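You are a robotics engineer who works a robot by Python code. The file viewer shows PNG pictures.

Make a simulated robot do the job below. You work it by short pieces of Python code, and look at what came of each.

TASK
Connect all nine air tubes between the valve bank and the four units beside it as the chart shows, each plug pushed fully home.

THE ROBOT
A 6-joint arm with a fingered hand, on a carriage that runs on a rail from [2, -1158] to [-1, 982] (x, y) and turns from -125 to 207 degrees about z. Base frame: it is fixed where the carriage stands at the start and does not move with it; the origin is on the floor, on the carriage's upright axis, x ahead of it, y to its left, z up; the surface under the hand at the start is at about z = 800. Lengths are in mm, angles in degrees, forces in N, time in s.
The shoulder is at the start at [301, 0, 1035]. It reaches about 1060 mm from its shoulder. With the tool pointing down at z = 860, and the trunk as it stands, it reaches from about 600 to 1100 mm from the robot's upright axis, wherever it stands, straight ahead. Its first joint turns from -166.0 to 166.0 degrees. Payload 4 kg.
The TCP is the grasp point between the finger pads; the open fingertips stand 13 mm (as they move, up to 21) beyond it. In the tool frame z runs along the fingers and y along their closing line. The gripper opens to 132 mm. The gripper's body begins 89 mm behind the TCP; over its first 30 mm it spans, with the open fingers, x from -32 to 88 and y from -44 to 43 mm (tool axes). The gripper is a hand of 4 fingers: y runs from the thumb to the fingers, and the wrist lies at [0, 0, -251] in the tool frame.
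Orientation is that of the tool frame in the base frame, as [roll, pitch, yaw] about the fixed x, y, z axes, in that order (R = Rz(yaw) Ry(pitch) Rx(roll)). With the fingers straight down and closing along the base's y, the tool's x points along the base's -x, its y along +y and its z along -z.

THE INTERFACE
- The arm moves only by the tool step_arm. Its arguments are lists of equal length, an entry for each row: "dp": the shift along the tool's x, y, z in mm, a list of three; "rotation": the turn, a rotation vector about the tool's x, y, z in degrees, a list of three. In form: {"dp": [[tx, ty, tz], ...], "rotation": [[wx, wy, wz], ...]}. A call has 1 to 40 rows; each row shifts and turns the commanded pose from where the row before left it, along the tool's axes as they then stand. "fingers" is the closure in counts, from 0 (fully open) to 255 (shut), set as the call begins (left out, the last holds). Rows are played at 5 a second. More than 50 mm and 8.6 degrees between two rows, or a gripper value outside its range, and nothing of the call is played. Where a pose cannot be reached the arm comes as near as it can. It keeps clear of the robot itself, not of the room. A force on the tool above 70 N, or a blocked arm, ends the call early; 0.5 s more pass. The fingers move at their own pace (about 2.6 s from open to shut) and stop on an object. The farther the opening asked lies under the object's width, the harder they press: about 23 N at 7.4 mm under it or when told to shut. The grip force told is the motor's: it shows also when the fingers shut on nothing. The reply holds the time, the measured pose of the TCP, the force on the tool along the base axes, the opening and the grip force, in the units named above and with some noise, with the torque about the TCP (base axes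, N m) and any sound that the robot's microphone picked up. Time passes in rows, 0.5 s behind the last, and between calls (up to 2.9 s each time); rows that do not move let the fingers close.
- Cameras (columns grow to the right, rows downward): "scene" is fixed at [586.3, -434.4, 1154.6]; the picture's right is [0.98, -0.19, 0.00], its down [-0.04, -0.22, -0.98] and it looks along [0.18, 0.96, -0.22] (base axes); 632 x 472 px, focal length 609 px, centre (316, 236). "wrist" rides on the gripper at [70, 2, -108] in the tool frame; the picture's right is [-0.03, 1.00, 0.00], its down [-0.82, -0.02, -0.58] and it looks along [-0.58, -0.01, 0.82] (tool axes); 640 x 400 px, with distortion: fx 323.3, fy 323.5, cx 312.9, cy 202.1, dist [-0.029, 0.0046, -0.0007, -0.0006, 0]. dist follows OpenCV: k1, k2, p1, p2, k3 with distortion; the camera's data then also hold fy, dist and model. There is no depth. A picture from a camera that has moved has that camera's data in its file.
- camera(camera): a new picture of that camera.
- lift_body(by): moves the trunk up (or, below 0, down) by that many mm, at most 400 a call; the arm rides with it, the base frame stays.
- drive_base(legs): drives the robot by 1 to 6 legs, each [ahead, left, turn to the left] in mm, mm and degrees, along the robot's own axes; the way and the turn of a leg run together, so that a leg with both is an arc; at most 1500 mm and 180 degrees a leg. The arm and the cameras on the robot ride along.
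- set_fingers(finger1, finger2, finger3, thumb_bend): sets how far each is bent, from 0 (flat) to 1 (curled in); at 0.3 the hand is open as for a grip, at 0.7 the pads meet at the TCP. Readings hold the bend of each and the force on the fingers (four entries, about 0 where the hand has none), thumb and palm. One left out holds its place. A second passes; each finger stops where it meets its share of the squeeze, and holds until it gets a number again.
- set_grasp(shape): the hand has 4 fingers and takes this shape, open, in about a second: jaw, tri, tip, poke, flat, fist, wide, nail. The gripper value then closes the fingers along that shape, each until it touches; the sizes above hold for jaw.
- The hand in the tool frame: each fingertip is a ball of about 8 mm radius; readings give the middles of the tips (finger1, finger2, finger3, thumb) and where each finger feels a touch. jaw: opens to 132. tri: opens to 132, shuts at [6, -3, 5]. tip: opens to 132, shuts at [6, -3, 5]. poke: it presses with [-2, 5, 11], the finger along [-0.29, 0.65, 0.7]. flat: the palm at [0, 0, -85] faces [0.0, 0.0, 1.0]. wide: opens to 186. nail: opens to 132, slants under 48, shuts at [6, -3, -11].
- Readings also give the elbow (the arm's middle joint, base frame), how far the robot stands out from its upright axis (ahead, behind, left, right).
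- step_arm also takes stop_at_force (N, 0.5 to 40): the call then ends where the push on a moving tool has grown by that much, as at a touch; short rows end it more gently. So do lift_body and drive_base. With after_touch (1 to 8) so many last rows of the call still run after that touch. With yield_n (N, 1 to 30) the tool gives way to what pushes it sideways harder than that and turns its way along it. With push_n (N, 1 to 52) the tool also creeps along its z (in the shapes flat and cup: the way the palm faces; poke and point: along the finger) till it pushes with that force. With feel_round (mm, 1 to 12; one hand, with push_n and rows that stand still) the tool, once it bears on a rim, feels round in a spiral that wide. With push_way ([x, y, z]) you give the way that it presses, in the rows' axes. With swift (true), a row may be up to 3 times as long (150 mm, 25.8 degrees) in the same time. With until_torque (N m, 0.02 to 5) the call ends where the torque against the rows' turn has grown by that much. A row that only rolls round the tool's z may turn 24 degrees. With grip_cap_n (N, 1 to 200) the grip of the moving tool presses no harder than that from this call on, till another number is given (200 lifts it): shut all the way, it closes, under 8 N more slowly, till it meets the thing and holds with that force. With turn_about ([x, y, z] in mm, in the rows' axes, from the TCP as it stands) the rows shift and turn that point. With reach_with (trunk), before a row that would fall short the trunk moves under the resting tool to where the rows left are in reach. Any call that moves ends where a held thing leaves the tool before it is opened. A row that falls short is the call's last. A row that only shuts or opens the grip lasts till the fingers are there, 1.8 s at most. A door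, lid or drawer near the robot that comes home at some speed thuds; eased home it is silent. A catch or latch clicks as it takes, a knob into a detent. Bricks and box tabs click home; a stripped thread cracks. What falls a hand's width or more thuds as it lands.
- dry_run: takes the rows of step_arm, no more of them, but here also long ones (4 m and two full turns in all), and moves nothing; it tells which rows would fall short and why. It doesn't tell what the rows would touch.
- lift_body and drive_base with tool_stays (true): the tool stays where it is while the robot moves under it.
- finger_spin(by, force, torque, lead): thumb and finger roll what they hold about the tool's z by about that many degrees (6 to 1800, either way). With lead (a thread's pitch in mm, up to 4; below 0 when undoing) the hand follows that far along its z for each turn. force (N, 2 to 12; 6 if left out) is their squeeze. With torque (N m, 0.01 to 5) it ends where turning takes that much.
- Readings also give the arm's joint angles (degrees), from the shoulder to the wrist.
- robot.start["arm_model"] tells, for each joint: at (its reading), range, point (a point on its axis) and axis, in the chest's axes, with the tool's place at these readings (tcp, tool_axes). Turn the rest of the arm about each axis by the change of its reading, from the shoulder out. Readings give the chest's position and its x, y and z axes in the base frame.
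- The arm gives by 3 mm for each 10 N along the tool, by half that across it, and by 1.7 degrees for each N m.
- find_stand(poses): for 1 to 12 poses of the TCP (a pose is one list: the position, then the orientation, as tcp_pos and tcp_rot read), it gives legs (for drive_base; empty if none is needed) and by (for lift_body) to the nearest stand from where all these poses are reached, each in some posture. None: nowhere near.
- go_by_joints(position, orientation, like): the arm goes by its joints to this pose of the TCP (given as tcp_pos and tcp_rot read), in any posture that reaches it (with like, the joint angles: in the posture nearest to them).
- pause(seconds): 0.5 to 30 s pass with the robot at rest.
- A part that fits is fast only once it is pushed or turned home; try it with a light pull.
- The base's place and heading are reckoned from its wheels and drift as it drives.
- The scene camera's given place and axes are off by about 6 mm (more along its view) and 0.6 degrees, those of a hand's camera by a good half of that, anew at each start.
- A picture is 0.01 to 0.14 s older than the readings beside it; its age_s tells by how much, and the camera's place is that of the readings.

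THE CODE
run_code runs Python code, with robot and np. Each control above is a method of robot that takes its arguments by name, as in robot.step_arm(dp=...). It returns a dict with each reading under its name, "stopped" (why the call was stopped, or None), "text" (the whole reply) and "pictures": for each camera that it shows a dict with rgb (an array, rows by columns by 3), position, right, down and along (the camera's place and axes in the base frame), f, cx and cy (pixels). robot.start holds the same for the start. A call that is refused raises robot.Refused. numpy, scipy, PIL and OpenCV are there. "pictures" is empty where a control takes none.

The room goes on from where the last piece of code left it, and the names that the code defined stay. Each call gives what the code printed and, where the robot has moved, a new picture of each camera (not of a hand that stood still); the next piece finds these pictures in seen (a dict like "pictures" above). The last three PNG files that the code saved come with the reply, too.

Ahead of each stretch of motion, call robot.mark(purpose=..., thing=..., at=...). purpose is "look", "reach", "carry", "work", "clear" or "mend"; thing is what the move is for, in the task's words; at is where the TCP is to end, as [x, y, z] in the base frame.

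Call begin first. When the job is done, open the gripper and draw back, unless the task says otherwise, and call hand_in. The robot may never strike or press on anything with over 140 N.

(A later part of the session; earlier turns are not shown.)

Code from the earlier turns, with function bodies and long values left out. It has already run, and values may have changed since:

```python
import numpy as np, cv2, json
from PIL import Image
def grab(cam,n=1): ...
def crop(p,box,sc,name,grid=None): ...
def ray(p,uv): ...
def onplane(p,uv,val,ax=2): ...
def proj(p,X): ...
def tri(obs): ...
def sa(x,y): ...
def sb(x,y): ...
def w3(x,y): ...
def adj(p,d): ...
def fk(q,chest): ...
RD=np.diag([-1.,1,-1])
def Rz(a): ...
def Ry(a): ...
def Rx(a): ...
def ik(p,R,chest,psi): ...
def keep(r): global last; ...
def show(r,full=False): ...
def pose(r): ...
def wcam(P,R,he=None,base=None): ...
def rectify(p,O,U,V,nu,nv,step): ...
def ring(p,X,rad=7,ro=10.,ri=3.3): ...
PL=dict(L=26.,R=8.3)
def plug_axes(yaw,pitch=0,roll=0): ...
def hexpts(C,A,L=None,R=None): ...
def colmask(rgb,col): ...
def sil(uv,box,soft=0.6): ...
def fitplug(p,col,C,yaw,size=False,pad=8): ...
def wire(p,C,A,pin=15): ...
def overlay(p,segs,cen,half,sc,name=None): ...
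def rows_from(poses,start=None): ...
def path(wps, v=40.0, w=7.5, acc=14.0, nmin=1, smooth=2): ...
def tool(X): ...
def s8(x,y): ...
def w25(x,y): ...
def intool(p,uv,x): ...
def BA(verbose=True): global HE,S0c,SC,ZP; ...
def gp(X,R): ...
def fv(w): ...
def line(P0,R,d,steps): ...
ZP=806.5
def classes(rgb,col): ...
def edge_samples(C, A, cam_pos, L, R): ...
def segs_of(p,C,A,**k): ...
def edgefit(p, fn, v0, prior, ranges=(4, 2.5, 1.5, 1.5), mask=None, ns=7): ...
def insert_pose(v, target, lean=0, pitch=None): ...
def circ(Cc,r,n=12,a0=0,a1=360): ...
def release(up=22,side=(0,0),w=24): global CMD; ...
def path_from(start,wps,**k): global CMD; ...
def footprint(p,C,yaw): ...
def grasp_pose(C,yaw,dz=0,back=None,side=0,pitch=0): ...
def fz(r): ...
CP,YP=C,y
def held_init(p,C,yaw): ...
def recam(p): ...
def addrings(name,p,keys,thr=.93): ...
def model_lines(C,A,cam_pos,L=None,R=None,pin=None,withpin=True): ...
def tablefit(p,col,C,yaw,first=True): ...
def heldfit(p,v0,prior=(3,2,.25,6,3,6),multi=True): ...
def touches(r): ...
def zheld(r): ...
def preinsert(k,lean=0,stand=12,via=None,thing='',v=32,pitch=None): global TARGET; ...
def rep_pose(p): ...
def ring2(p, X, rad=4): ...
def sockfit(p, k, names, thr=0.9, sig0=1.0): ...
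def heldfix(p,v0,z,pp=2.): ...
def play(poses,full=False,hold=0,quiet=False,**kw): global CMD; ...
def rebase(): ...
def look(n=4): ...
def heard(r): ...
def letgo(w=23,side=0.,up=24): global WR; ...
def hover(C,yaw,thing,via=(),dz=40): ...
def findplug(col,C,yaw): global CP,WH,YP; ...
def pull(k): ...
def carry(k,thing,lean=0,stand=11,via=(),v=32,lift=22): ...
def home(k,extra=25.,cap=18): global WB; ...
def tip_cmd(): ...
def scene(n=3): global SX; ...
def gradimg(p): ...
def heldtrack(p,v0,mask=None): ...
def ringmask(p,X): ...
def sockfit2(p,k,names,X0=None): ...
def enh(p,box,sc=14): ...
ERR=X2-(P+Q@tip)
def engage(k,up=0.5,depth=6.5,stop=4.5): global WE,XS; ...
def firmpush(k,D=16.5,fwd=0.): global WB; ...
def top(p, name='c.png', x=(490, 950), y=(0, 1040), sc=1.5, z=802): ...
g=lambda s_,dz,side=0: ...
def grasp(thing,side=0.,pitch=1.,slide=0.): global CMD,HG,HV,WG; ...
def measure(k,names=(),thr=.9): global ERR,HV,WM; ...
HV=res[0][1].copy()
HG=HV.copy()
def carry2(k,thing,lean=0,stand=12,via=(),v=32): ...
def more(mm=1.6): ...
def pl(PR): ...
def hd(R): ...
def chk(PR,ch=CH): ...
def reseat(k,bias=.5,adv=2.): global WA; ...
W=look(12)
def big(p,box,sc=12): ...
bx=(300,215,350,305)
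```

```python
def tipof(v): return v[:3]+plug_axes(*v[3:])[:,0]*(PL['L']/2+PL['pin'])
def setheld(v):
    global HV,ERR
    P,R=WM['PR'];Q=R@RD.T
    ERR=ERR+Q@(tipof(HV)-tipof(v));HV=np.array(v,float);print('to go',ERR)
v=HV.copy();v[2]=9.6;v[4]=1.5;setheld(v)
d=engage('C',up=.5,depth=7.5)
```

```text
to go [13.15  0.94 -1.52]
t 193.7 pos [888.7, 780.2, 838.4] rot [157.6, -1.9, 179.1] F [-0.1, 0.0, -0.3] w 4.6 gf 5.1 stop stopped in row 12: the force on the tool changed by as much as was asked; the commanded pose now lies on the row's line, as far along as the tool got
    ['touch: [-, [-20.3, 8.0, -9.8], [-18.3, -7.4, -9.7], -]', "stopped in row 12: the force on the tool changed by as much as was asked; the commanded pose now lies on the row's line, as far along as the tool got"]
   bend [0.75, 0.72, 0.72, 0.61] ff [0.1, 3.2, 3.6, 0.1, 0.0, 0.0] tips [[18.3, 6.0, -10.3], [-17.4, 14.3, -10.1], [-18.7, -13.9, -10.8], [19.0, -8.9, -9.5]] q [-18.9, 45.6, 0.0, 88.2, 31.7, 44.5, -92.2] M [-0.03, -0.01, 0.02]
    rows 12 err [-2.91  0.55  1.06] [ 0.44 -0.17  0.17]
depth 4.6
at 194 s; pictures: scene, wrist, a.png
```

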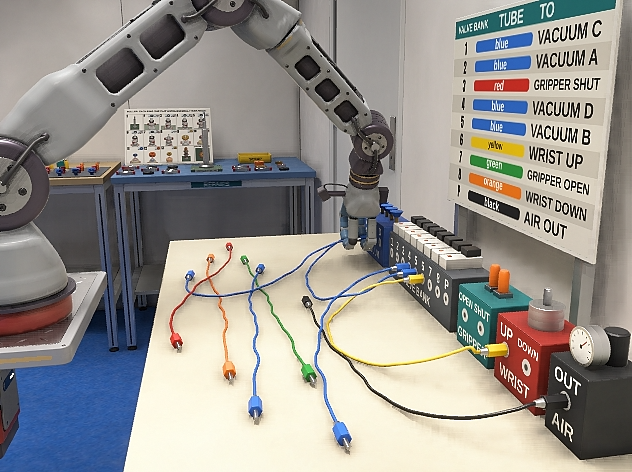

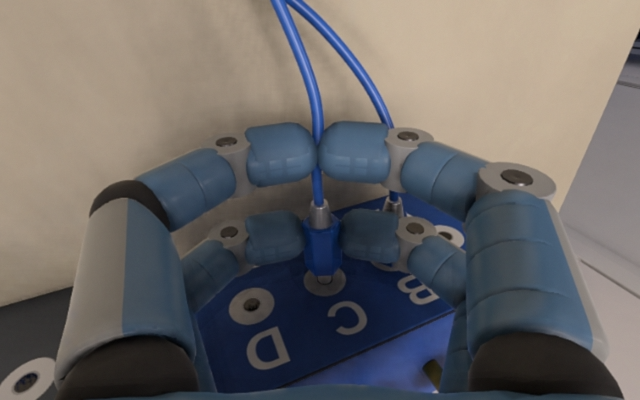

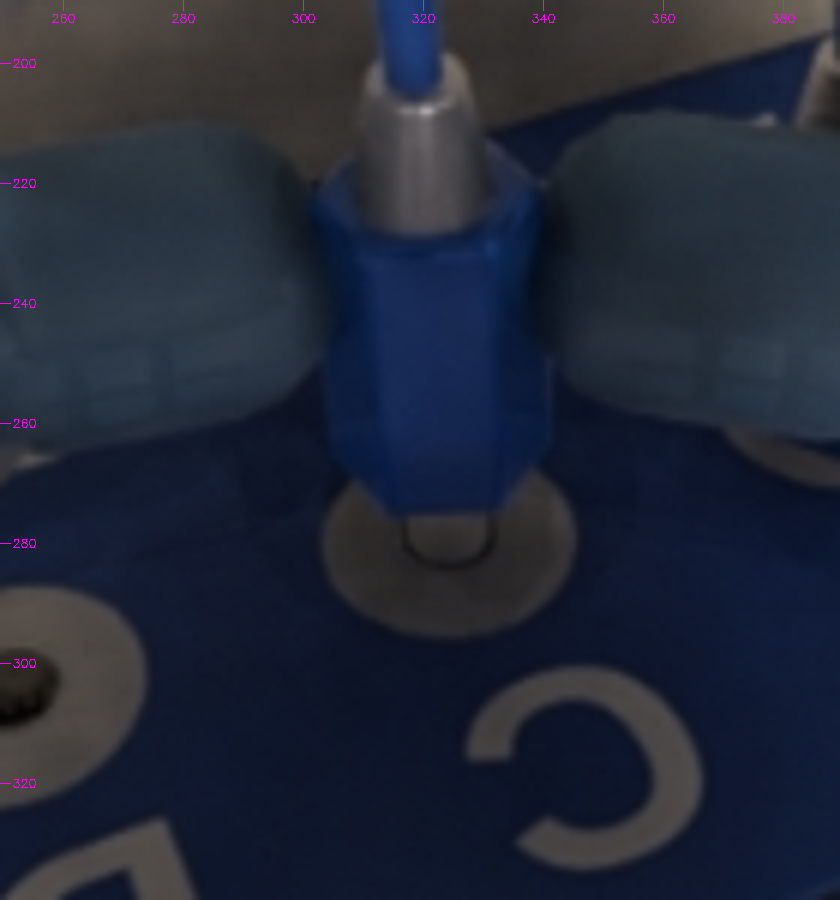

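```python
d=more(2.4)
if d>5.2: reseat('C',adv=1.5)
```

```text
t 194.2 pos [890.8, 780.9, 840.4] rot [157.6, -2.0, 179.1] F [-2.7, -0.3, 0.0] w 4.6 gf 5.3 stop None
    ['touch: [-, [-19.3, 7.8, -10.3], [-18.0, -8.6, -10.6], -]']
    rows 2 err [-0.3   1.25  3.06] [ 0.44 -0.07  0.17]
depth 5.9
t 195.1 pos [889.6, 779.3, 836.9] rot [157.5, 0.2, -179.9] F [-0.2, 0.4, -0.2] w 18.9 gf 0.0 stop None
    rows 2 err [ 0.55 -0.81  2.04] [ 0.5 -0.2  0.1]
at 195 s; pictures: scene, wrist, b.png
```

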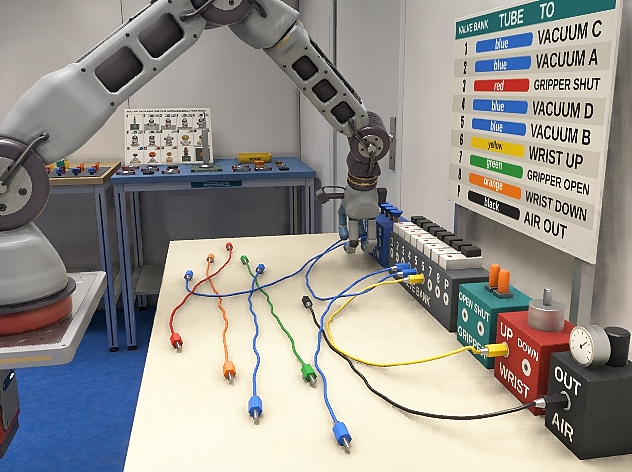

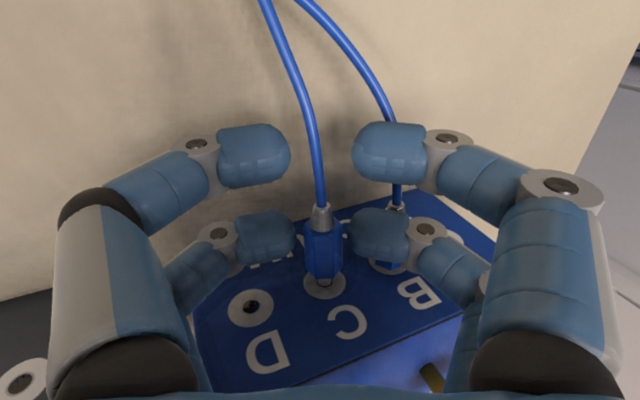

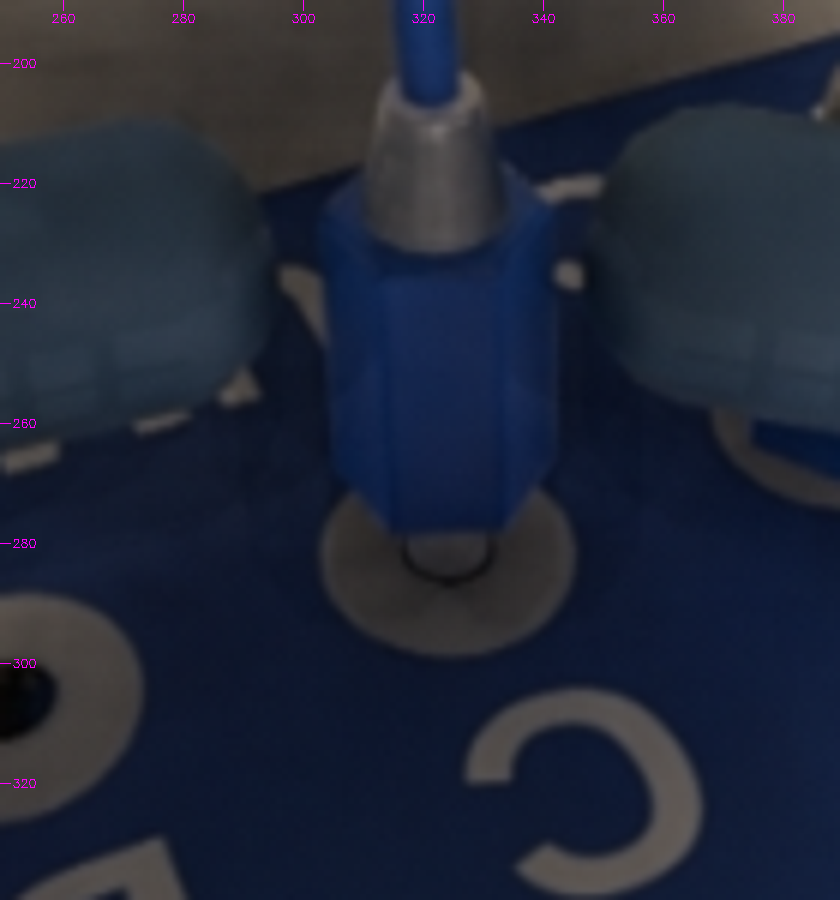

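```python
ok=firmpush('C',D=16.5,fwd=0);print(ok)
if ok: print(pull('C'))
S=scene();top(S)
```

```text
t 196.7 pos [889.8, 779.4, 837.2] rot [157.5, 0.2, -179.9] F [0.7, -0.5, 0.3] w 1.8 gf 17.9 stop None
    ['mean force: [0.17, 0.06, 0.12]', 'touch: [-, [-19.2, 8.1, -10.3], [-18.3, -7.4, -9.3], -]']
   bend [0.75, 0.72, 0.72, 0.62] ff [0.1, 5.1, 5.3, 0.0, 0.0, 0.1] tips [[18.8, 6.4, -8.5], [-18.2, 12.8, -11.3], [-17.9, -13.9, -10.8], [17.7, -8.2, -8.9]] q [-19.0, 45.2, 0.0, 89.6, 32.5, 42.2, -94.7] M [-0.01, 0.02, -0.01]
    rows 1 err [ 0.75 -0.71  2.34] [ 0.5 -0.2  0.1]
t 198.8 pos [899.0, 780.4, 836.9] rot [157.5, 0.1, -179.9] F [-20.5, -1.4, 3.7] w 0.9 gf 17.8 stop None
    ['touch: [-, [-18.2, 7.3, -12.2], [-17.7, -8.9, -11.5], -]', 'heard: snap']
   bend [0.75, 0.73, 0.73, 0.62] ff [0.1, 17.4, 17.5, 0.0, 0.0, 0.0] tips [[18.1, 4.8, -9.2], [-17.7, 12.0, -12.4], [-17.9, -12.7, -12.2], [17.9, -7.8, -10.4]] q [-18.8, 46.4, 0.0, 87.2, 31.7, 43.4, -93.8] M [0.0, -0.26, -0.09]
    rows 9 err [-6.55  0.29  2.04] [ 0.5 -0.1  0.1]
True
t 199.6 pos [897.3, 780.1, 837.2] rot [157.5, 0.4, -179.9] F [5.4, 0.9, 1.2] w 0.9 gf 18.0 stop None
    ['mean force: [5.04, 0.9, 1.06]', 'touch: [-, [-19.1, 7.4, -11.1], [-17.8, -7.7, -9.8], -]']
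    rows 4 err [ 2.87 -0.01  2.34] [ 0.5 -0.4  0.1]
5.4
at 200 s; pictures: scene, wrist, a.png, c.png
```

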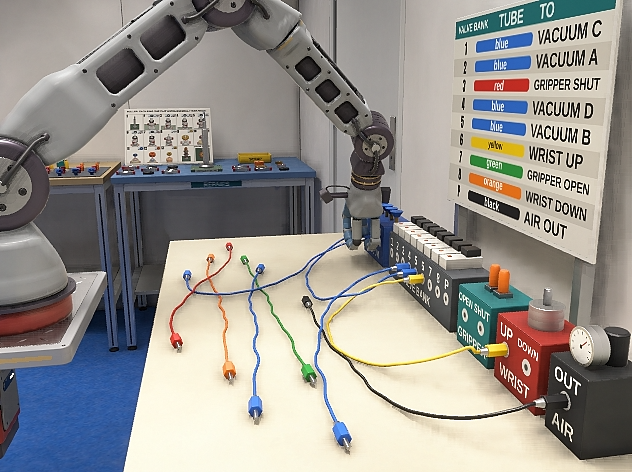

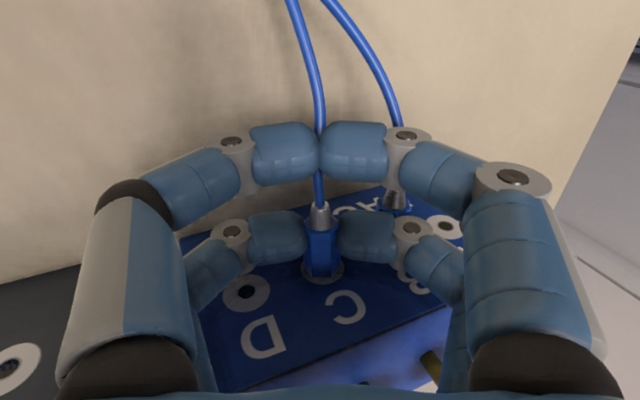

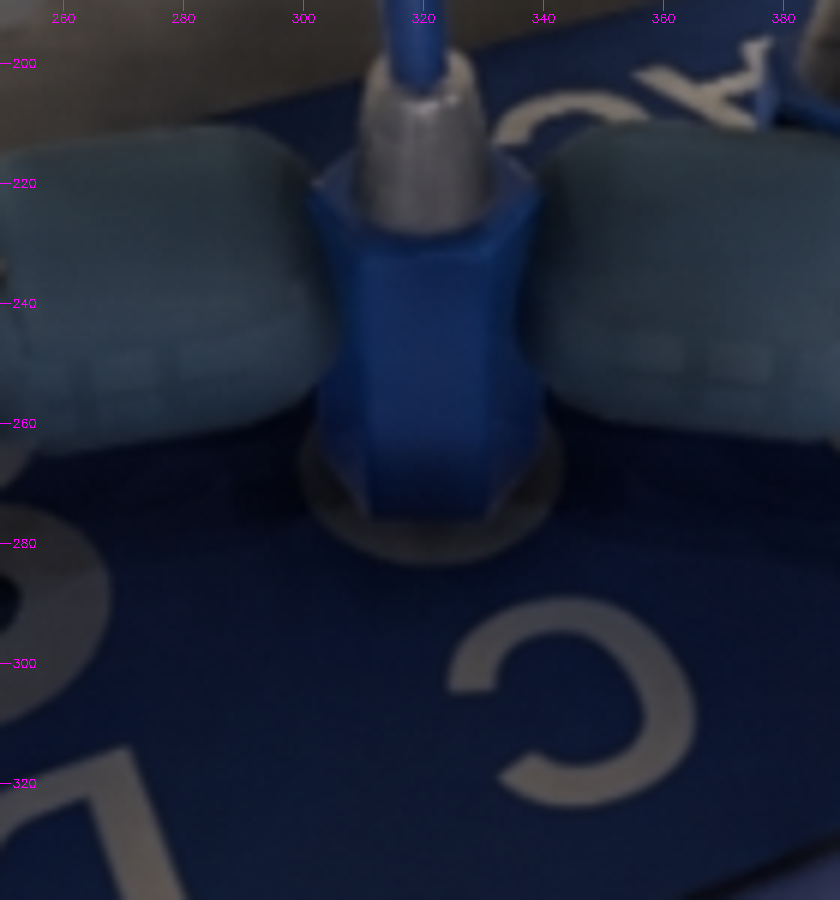

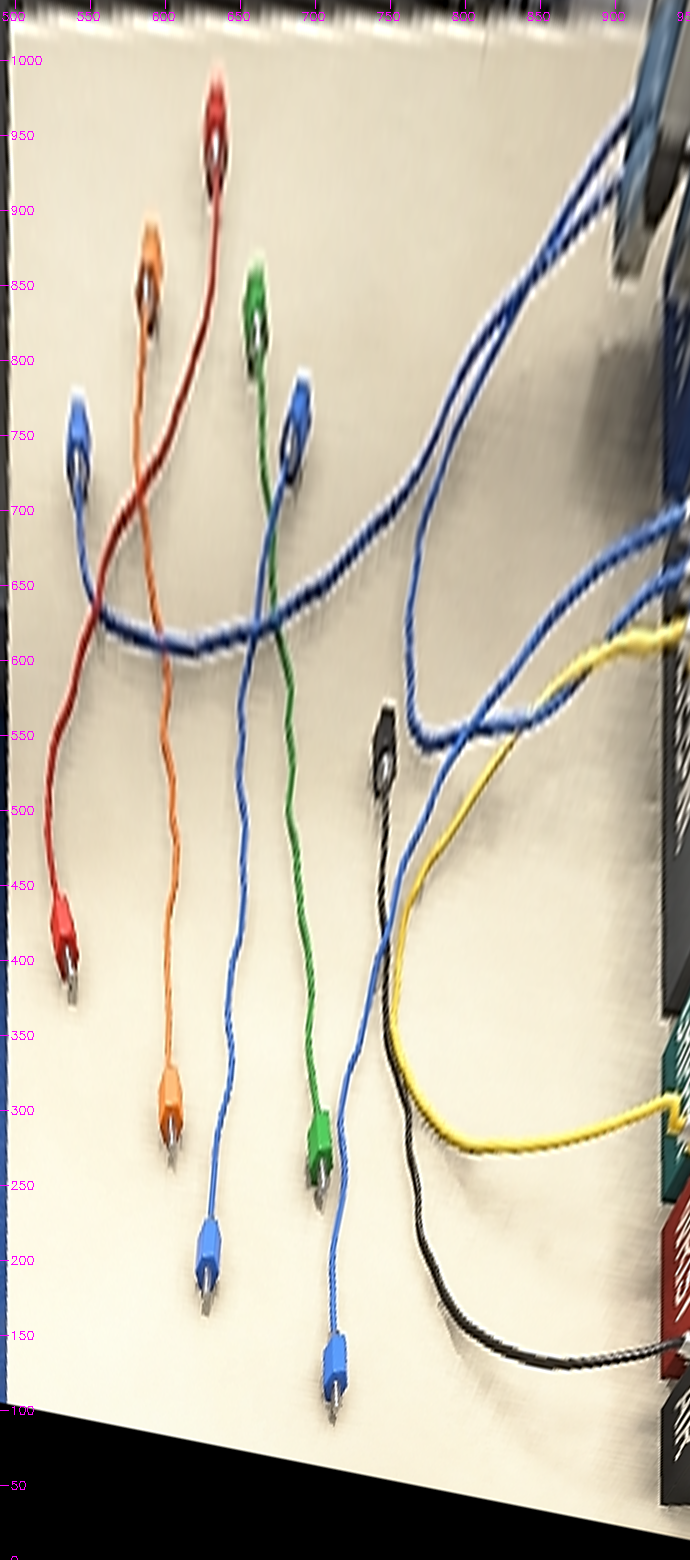

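```python
crop(S,(160,235,340,325),8,'a.png',20)
CR,yr,_=fitplug(S,'red',np.array([633,930,ZP]),92);print(CR,yr)
```

```text
[633.25 925.8  806.4 ] 92.18613080412156
at 200 s; pictures: a.png
```

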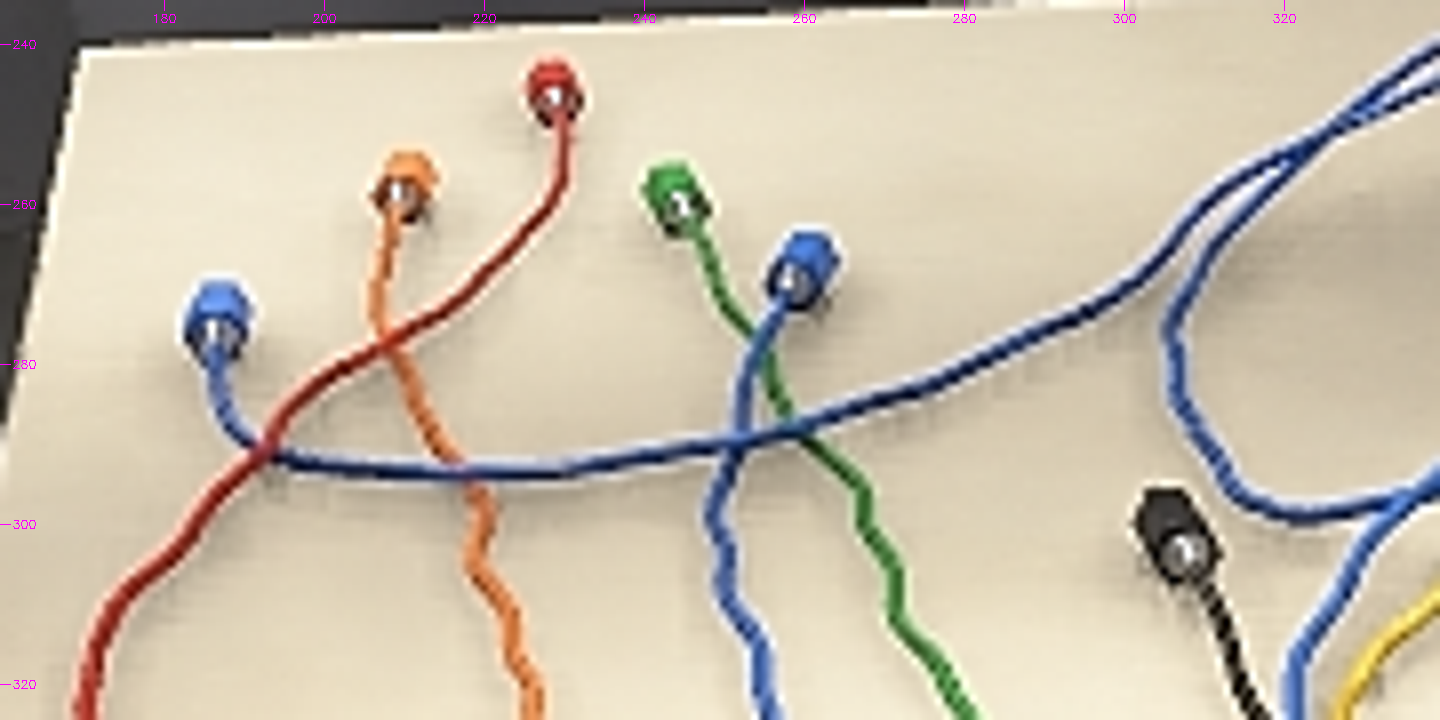

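```python
im=letgo();Image.fromarray(np.array(im)).save('a.png')
hover(CR,yr,'red tube plug for port 3',via=[(np.array([835,790,890.]),Rx(14)@Rz(15)@RD),(np.array([665,890,865.]),Rz(82)@RD)])
Image.fromarray(findplug('red',CR,yr)).save('b.png');print(CP,YP)
```

```text
t 200.9 pos [888.6, 772.0, 857.3] rot [157.5, 0.1, 180.0] F [0.3, 0.2, 0.3] w 24.6 gf 0.0 stop None
    rows 4 err [1.17 0.88 0.19] [ 0.5 -0.1  0. ]
t 204.2 pos [634.0, 902.1, 839.4] rot [-179.8, 0.3, -87.7] F [0.4, -0.3, 0.1] w 24.5 gf 0.0 stop None
    rows 15 err [-0.3  -0.13  2.4 ] [ 0.31 -0.19  0.11]
plug [631.75 928.24 806.4 ] 90.5 q 70
[631.75 928.24 806.4 ] 90.5218820819818
at 204 s; pictures: scene, wrist, a.png, b.png
```

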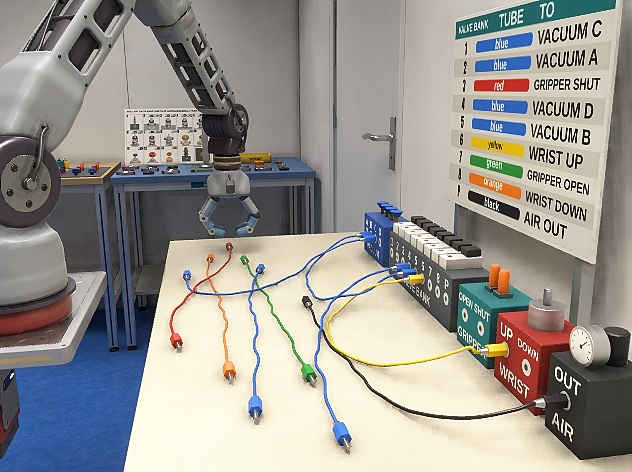

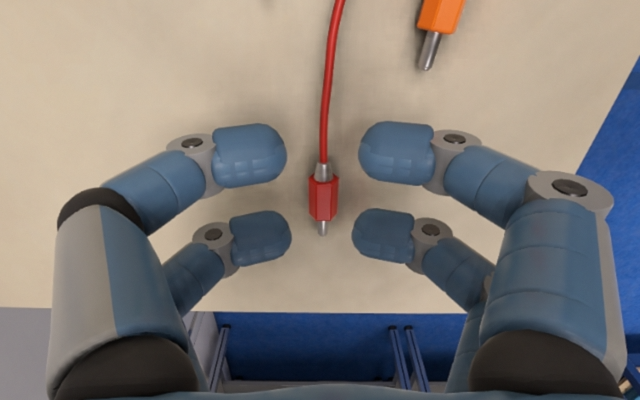

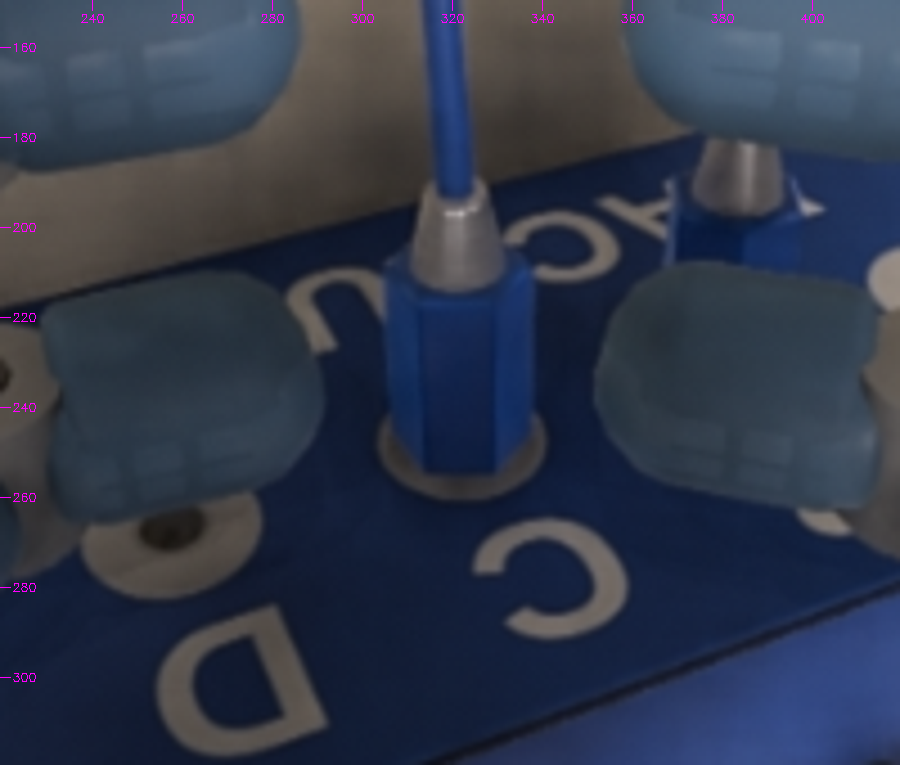

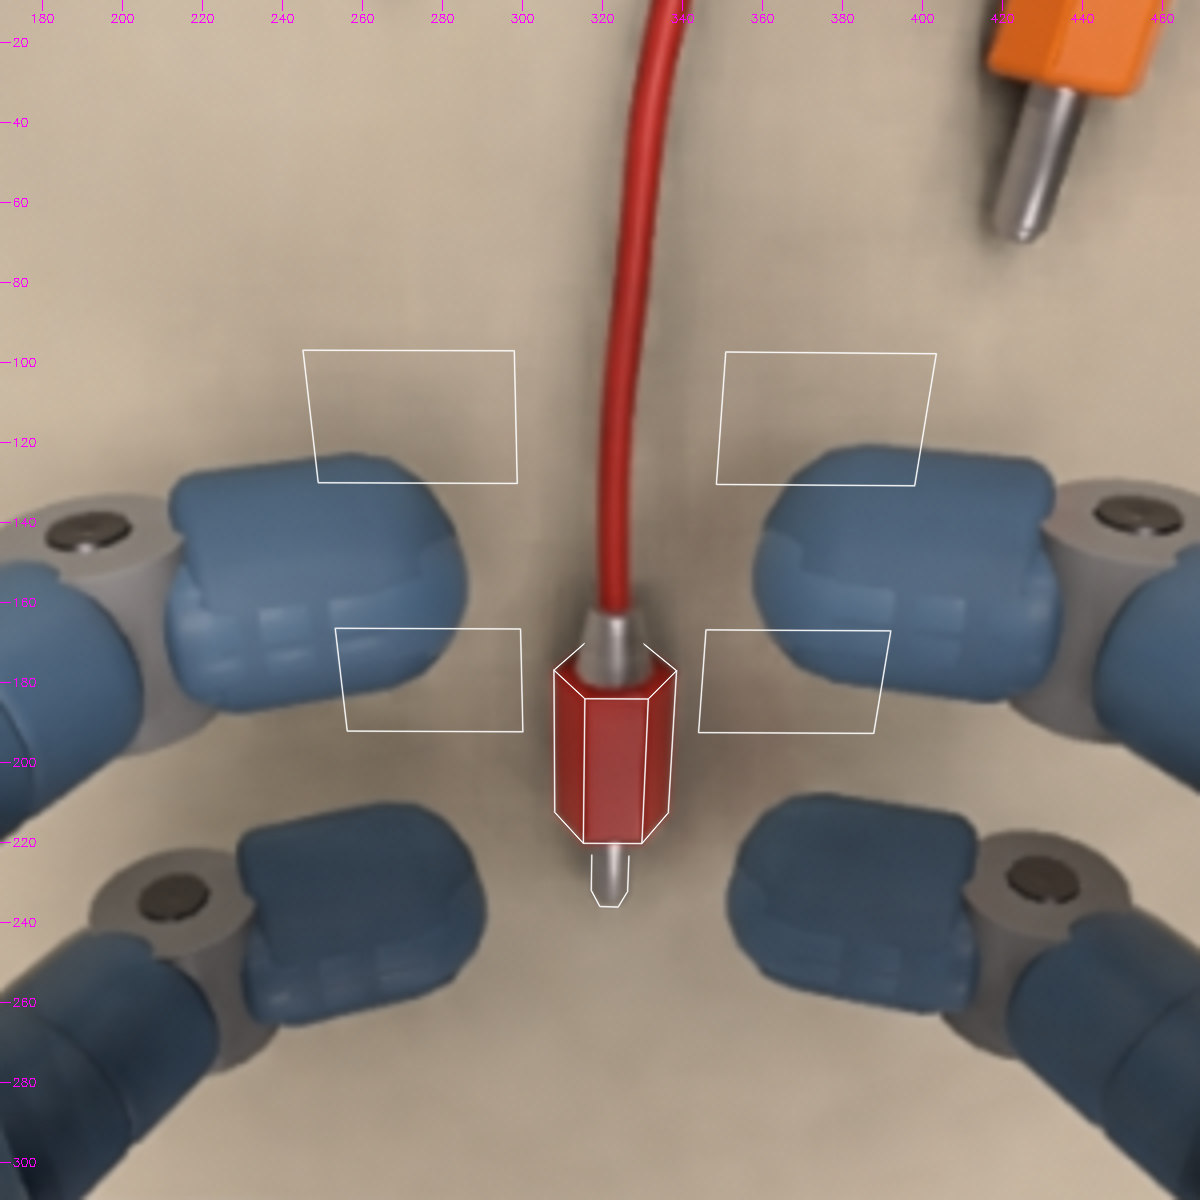

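```python
print(grasp('red tube plug for port 3',pitch=1.5))
```

```text
t 205.9 pos [632.1, 905.0, 797.2] rot [-180.0, -1.0, -89.2] F [-0.7, 0.0, 0.1] w 24.5 gf 0.1 stop None
    ['mean force: [-0.46, -0.11, -0.19]']
    rows 8 err [-0.02  0.63  0.42] [0.5  0.01 0.28]
t 206.5 pos [632.5, 903.8, 797.0] rot [-179.9, -1.0, -89.2] F [-0.9, -0.2, 2.3] w 24.6 gf 0.2 stop None
    ['mean force: [-0.2, 0.04, 0.2]', 'touch: [-, [-20.7, 17.2, -3.6], [-21.7, -16.4, -2.6], -]']
    rows 2 err [ 0.39 -0.73  0.12] [ 0.5  -0.09  0.28]
t 208.3 pos [632.4, 903.9, 797.0] rot [-179.9, -1.1, -89.2] F [0.3, -0.1, 3.1] w 5.4 gf 4.9 stop None
    ['mean force: [-0.14, -0.09, 3.79]', 'touch: [[18.0, 5.8, -3.0], [-19.4, 8.0, -9.6], [-18.0, -9.1, -9.5], [17.6, -7.7, -2.7]]']
   bend [0.75, 0.72, 0.72, 0.6] ff [1.2, 3.3, 4.0, 0.0, 1.0, 0.0] tips [[18.0, 6.3, -10.2], [-18.5, 14.3, -11.1], [-18.0, -15.3, -10.9], [18.9, -8.7, -10.0]] q [-52.2, 39.4, 0.0, 106.5, -1.2, 34.8, -127.4] M [0.01, 0.0, 0.0]
    rows 6 err [ 0.29 -0.63  0.  ] [ 0.4  -0.1   0.28]
held [23.43 -0.3  10.09  1.33  0.97  1.91] 69 touch 9.55 -0.5499999999999998
True
at 208 s; pictures: scene, wrist, b.png
```

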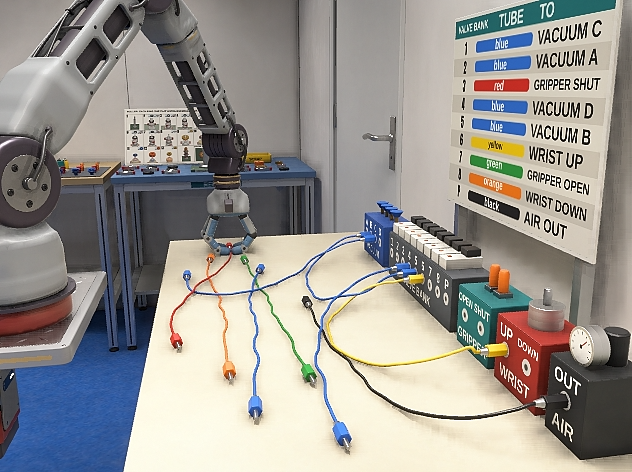

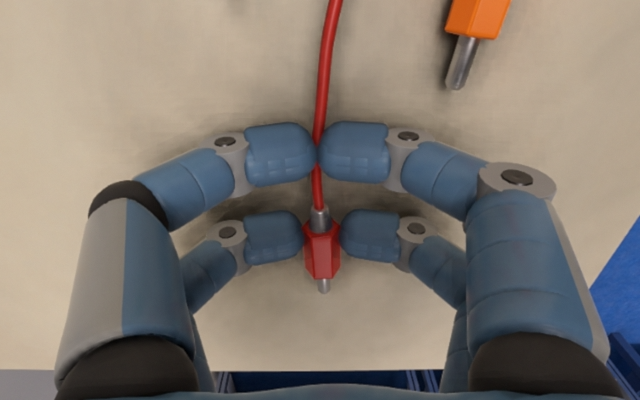

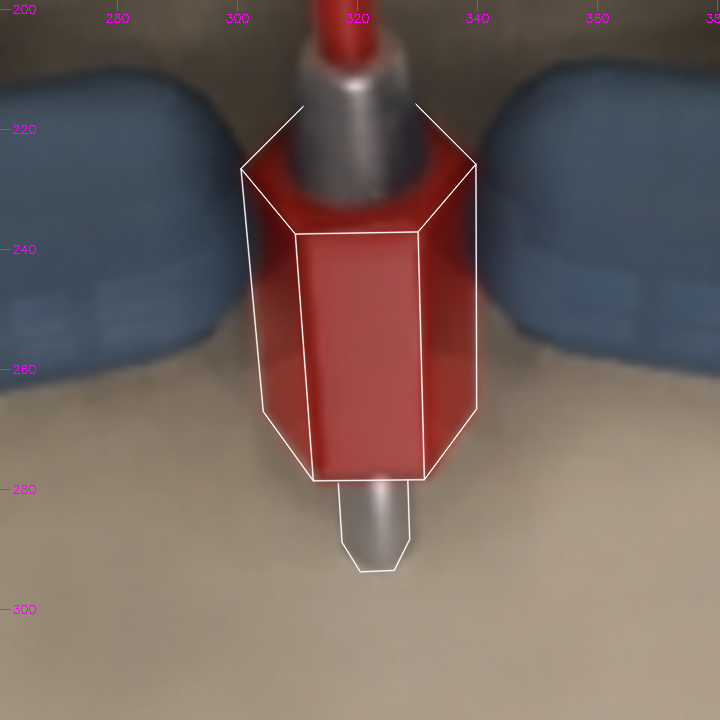

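```python
r=carry('3','red tube plug to port 3',lean=-22,stand=14,v=34,via=lambda Pt,Rt:[(np.array([660,875,890.]),Rz(78)@RD),(np.array([745,790,915.]),Rx(-5)@Rz(50)@RD),(np.array([805,660,895.]),Rx(-16)@Rz(18)@RD),(Pt+[-40,8,22],Rz(4)@Rt)])
measure('3',['2','1'])
Image.fromarray(np.hstack([big(WG,bx),big(WM,bx)])).save('b.png')
```

```text
t 212.5 pos [870.1, 586.4, 832.9] rot [-158.1, -0.5, 178.5] F [0.6, 0.4, 0.4] w 4.7 gf 5.0 stop None
    ['touch: [-, [-19.3, 7.1, -10.4], [-18.8, -9.6, -10.9], -]']
    rows 19 err [ 1.98 -0.89 -4.06] [0.12 0.09 0.09]
held [23.44 -0.21 10.14  1.37 -0.17  1.47] q 89 touch z 10.7 | tip [920.67 589.56 843.78] axis yaw/pitch [-0.3 -1.2] | socket [933.2  590.08 847.99] [('3', 0.95), ('2', 0.95)] d [-0.39 -0.09  1.66] [-0.22  0.05  0.15 -0.12  9.77]
to go [12.53  0.51  4.22]
at 213 s; pictures: scene, wrist, a.png, b.png
```

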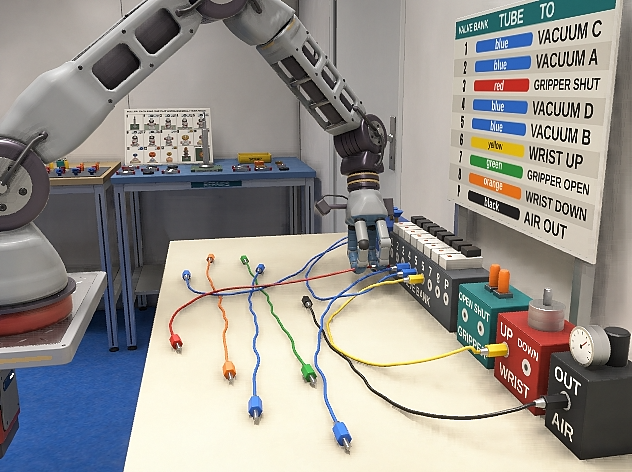

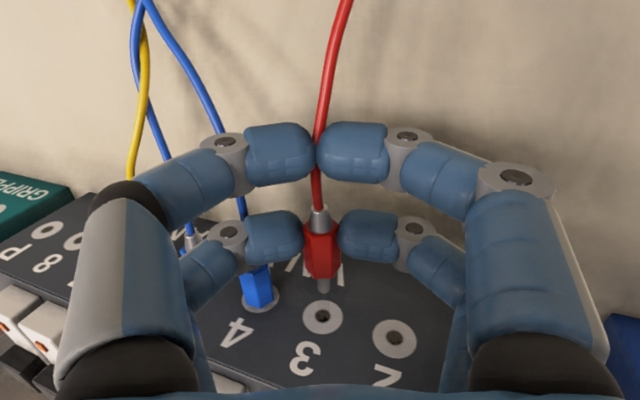

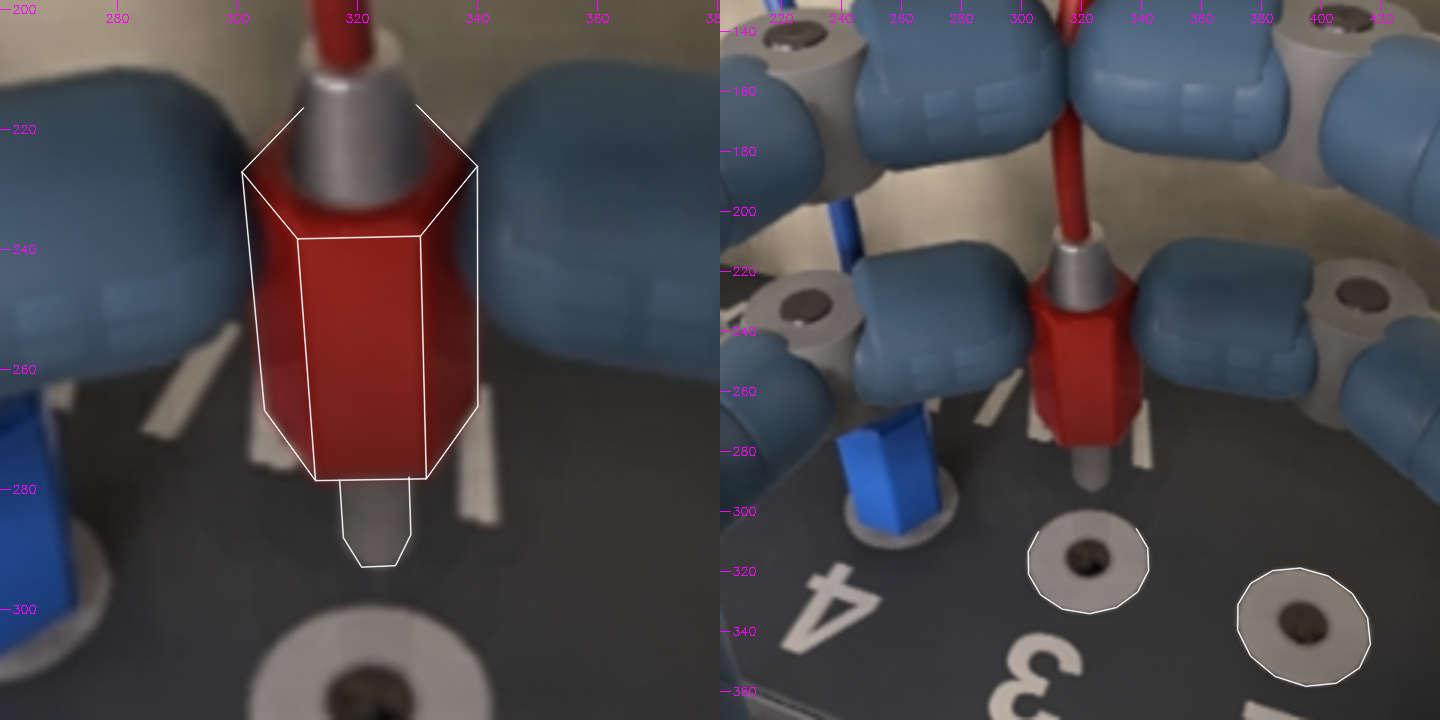

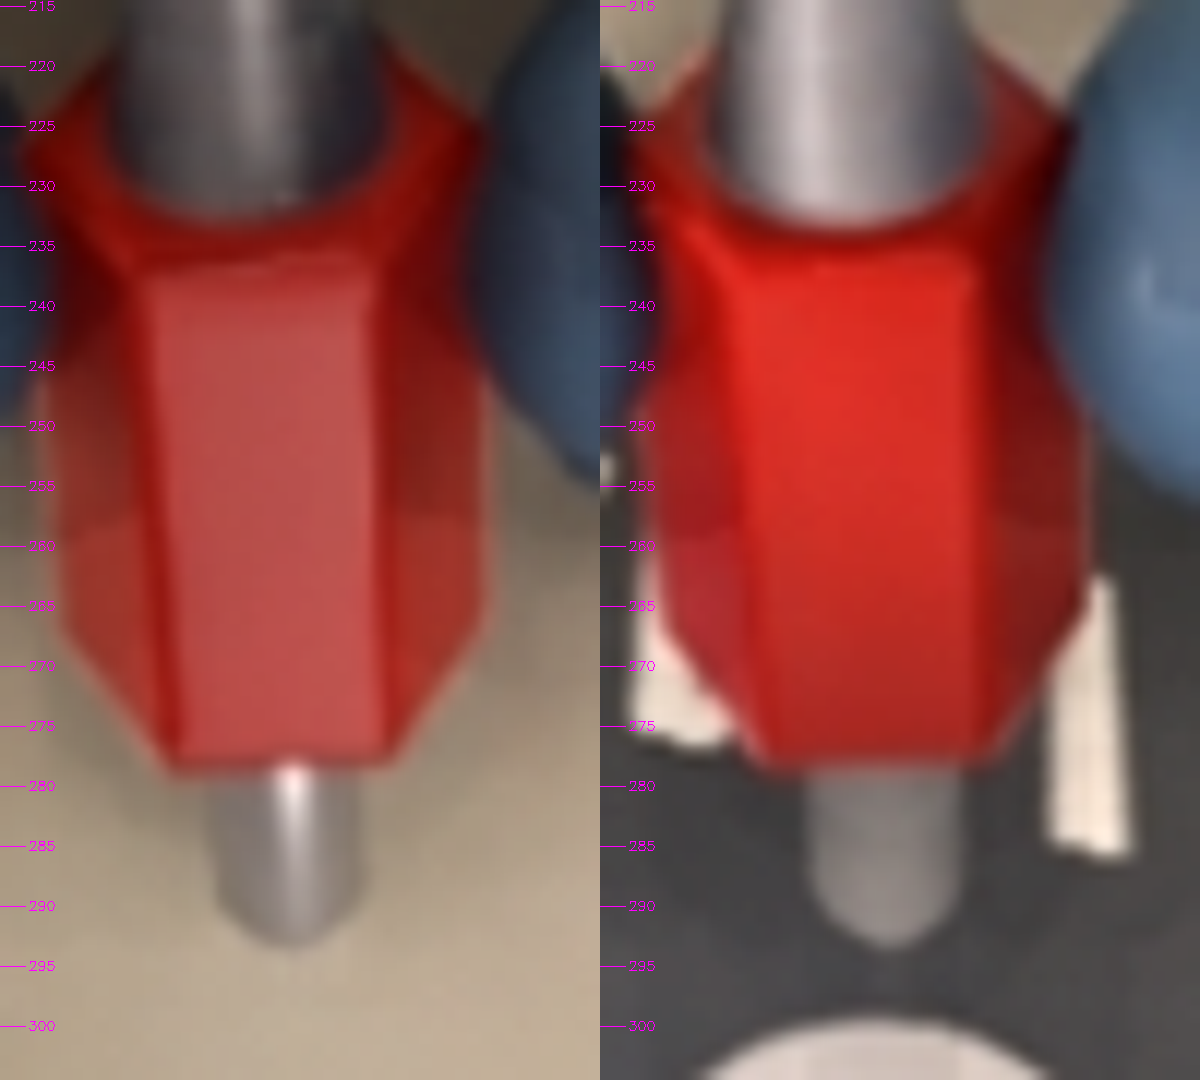

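```python
d=engage('3',up=.3,depth=7.5)
```

```text
t 215.5 pos [887.7, 587.6, 838.6] rot [-158.2, -0.4, 178.6] F [-0.1, 0.3, 1.0] w 4.7 gf 4.8 stop stopped in row 12: the force on the tool changed by as much as was asked; the commanded pose now lies on the row's line, as far along as the tool got
    ['touch: [-, [-19.7, 7.2, -10.2], [-18.6, -8.5, -9.4], -]', "stopped in row 12: the force on the tool changed by as much as was asked; the commanded pose now lies on the row's line, as far along as the tool got"]
   bend [0.75, 0.72, 0.72, 0.6] ff [0.0, 3.7, 3.8, 0.0, 0.1, 0.0] tips [[18.0, 6.3, -10.2], [-18.2, 12.6, -11.0], [-18.3, -13.5, -10.8], [17.6, -9.5, -10.1]] q [-18.7, 45.1, 0.0, 89.2, -24.5, 56.4, -54.2] M [-0.01, 0.0, -0.01]
    rows 12 err [-0.94 -0.1  -1.84] [ 0.22 -0.01  0.19]
depth 6.5
at 216 s; pictures: scene, wrist, a.png
```

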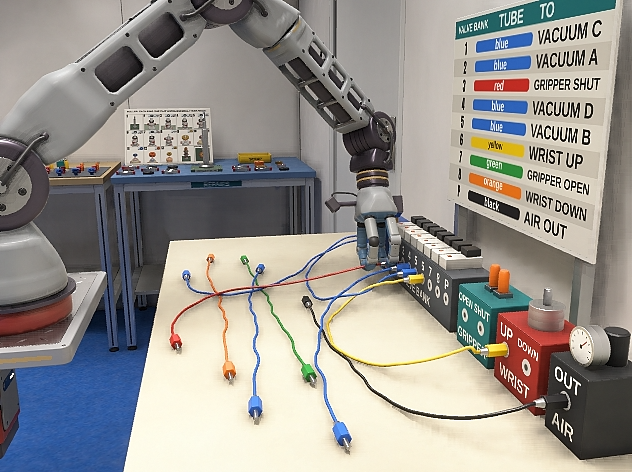

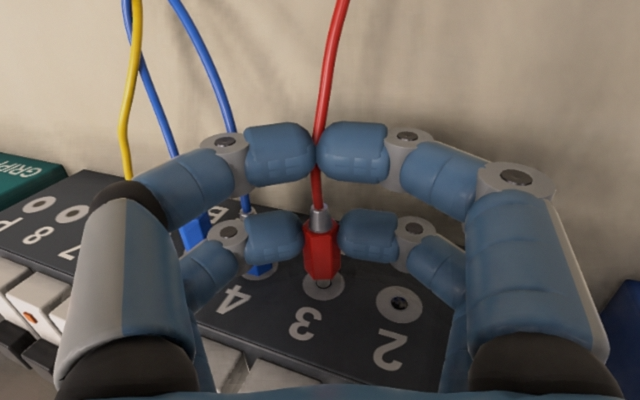

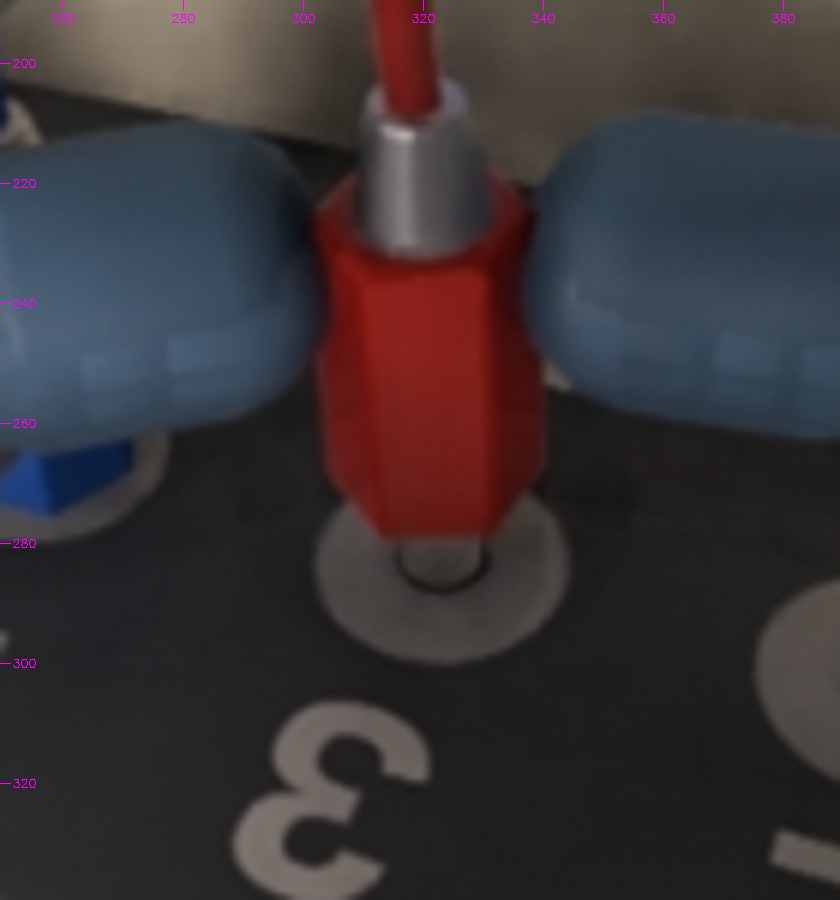

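```python
d=more(2.0)
reseat('3',adv=1.5)
```

```text
t 216.1 pos [888.1, 587.3, 838.5] rot [-158.2, -0.4, 178.6] F [-2.6, 1.0, -0.1] w 4.7 gf 4.8 stop None
    ['touch: [-, [-18.8, 6.5, -10.4], [-17.9, -9.1, -9.8], -]']
    rows 2 err [-1.6  -0.4  -1.94] [ 0.22 -0.01  0.19]
depth 7.5
t 217.6 pos [889.0, 585.5, 836.8] rot [-158.1, 0.1, -179.6] F [-0.4, -0.2, 0.3] w 19.7 gf 0.1 stop None
    rows 2 err [-0.45 -0.51 -1.82] [ 0.1 -0.1  0.4]
at 218 s; pictures: scene, wrist, b.png
```

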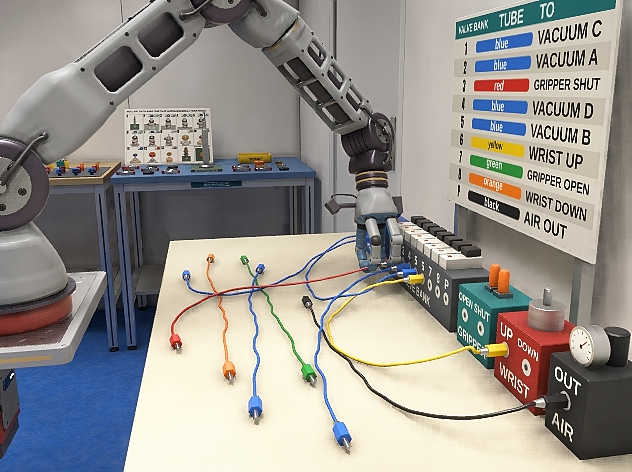

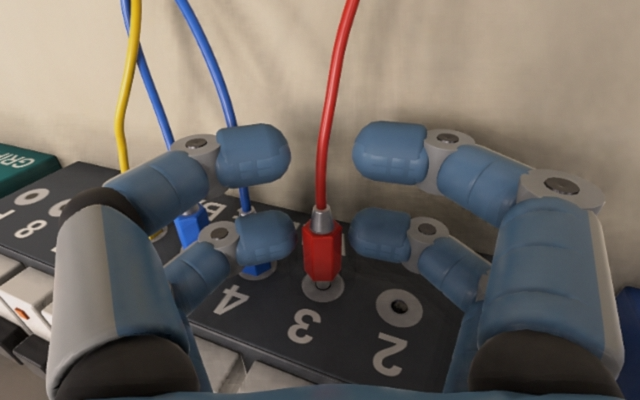

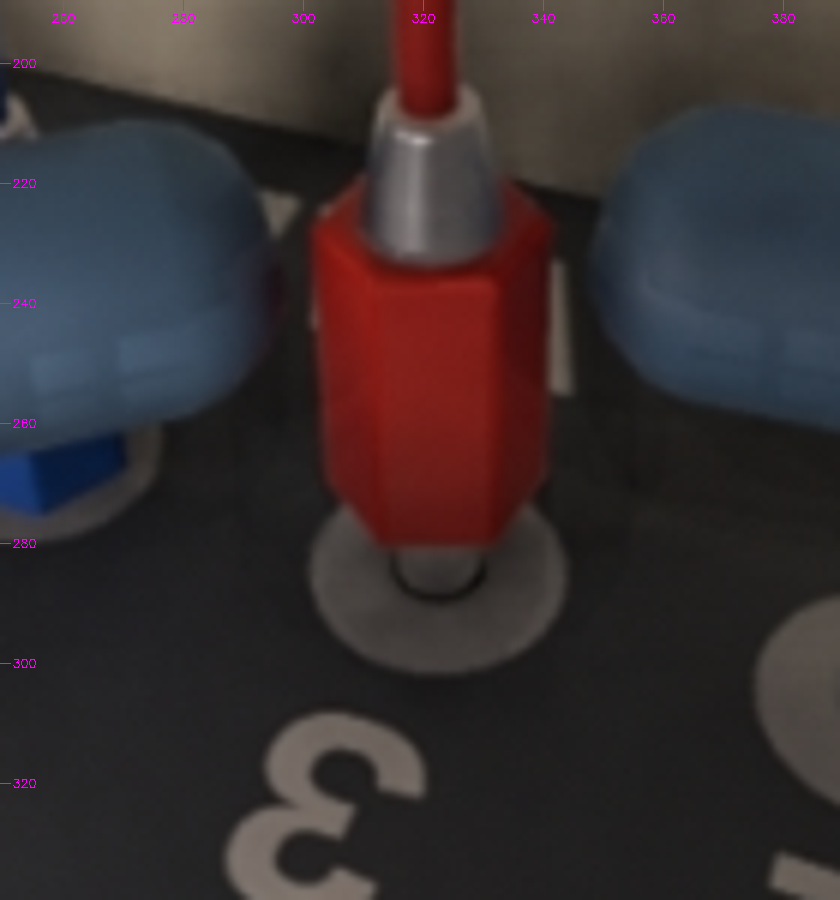

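```python
ok=firmpush('3',D=16.5,fwd=1.3);print(ok)
if ok: print(pull('3'))
S=scene();top(S)
CR,yr,_=fitplug(S,'red',np.array([533,405,ZP]),-85);print(CR,yr)
for cy in (477,300,250,220,190): print(cy,chk(grasp_pose(CR,yr),np.array([300,cy,1035.])))
```

```text
t 218.3 pos [890.0, 585.8, 835.6] rot [-158.1, 0.1, -179.7] F [-1.4, 0.2, -0.9] w 10.3 gf 0.1 stop None
    ['touch: [-, [-18.3, 8.4, -11.7], [-18.8, -13.2, -10.6], -]']
   bend [0.73, 0.71, 0.71, 0.59] ff [0.0, 1.4, 1.7, 0.0, 0.0, 0.0] tips [[17.7, 11.1, -10.5], [-18.4, 13.9, -10.4], [-18.0, -15.0, -9.3], [18.6, -12.3, -11.2]] q [-18.6, 45.0, 0.0, 89.9, -25.6, 55.0, -54.8] M [-0.01, 0.0, 0.01]
    rows 1 err [-0.75 -0.21 -3.02] [ 0.1 -0.1  0.3]
t 220.4 pos [900.5, 584.6, 835.0] rot [-157.7, 0.1, -179.8] F [-23.5, 1.6, 1.0] w 1.1 gf 18.3 stop None
    ['touch: [-, [-18.6, 6.6, -13.7], [-19.1, -16.7, -12.8], -]']
   bend [0.76, 0.73, 0.73, 0.85] ff [0.0, 14.1, 23.7, 0.1, 0.0, 0.0] tips [[18.7, 4.5, -9.9], [-17.9, 11.2, -11.6], [-17.7, -11.6, -11.3], [18.1, -8.1, -9.5]] q [-18.5, 46.4, 0.0, 87.5, -25.7, 56.3, -55.1] M [-0.23, -0.34, 0.01]
    rows 9 err [-6.75 -1.41 -3.62] [-0.3 -0.1  0.2]
False
[532.37 401.46 806.4 ] -82.9587453368521
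477 ([13.0, 19.0, 0.0, 158.0, -0.0, 3.0, -20.0], np.float64(0.0))
300 ([-29.0, 20.0, 0.0, 154.0, -0.0, 6.0, 22.0], np.float64(0.0))
250 ([-37.0, 22.0, -0.0, 150.0, -0.0, 8.0, 30.0], np.float64(0.0))
220 ([-42.0, 23.0, 0.0, 147.0, -0.0, 10.0, 35.0], np.float64(0.0))
190 ([-46.0, 24.0, 0.0, 144.0, -0.0, 12.0, 39.0], np.float64(0.0))
at 220 s; pictures: scene, wrist, a.png, c.png
```

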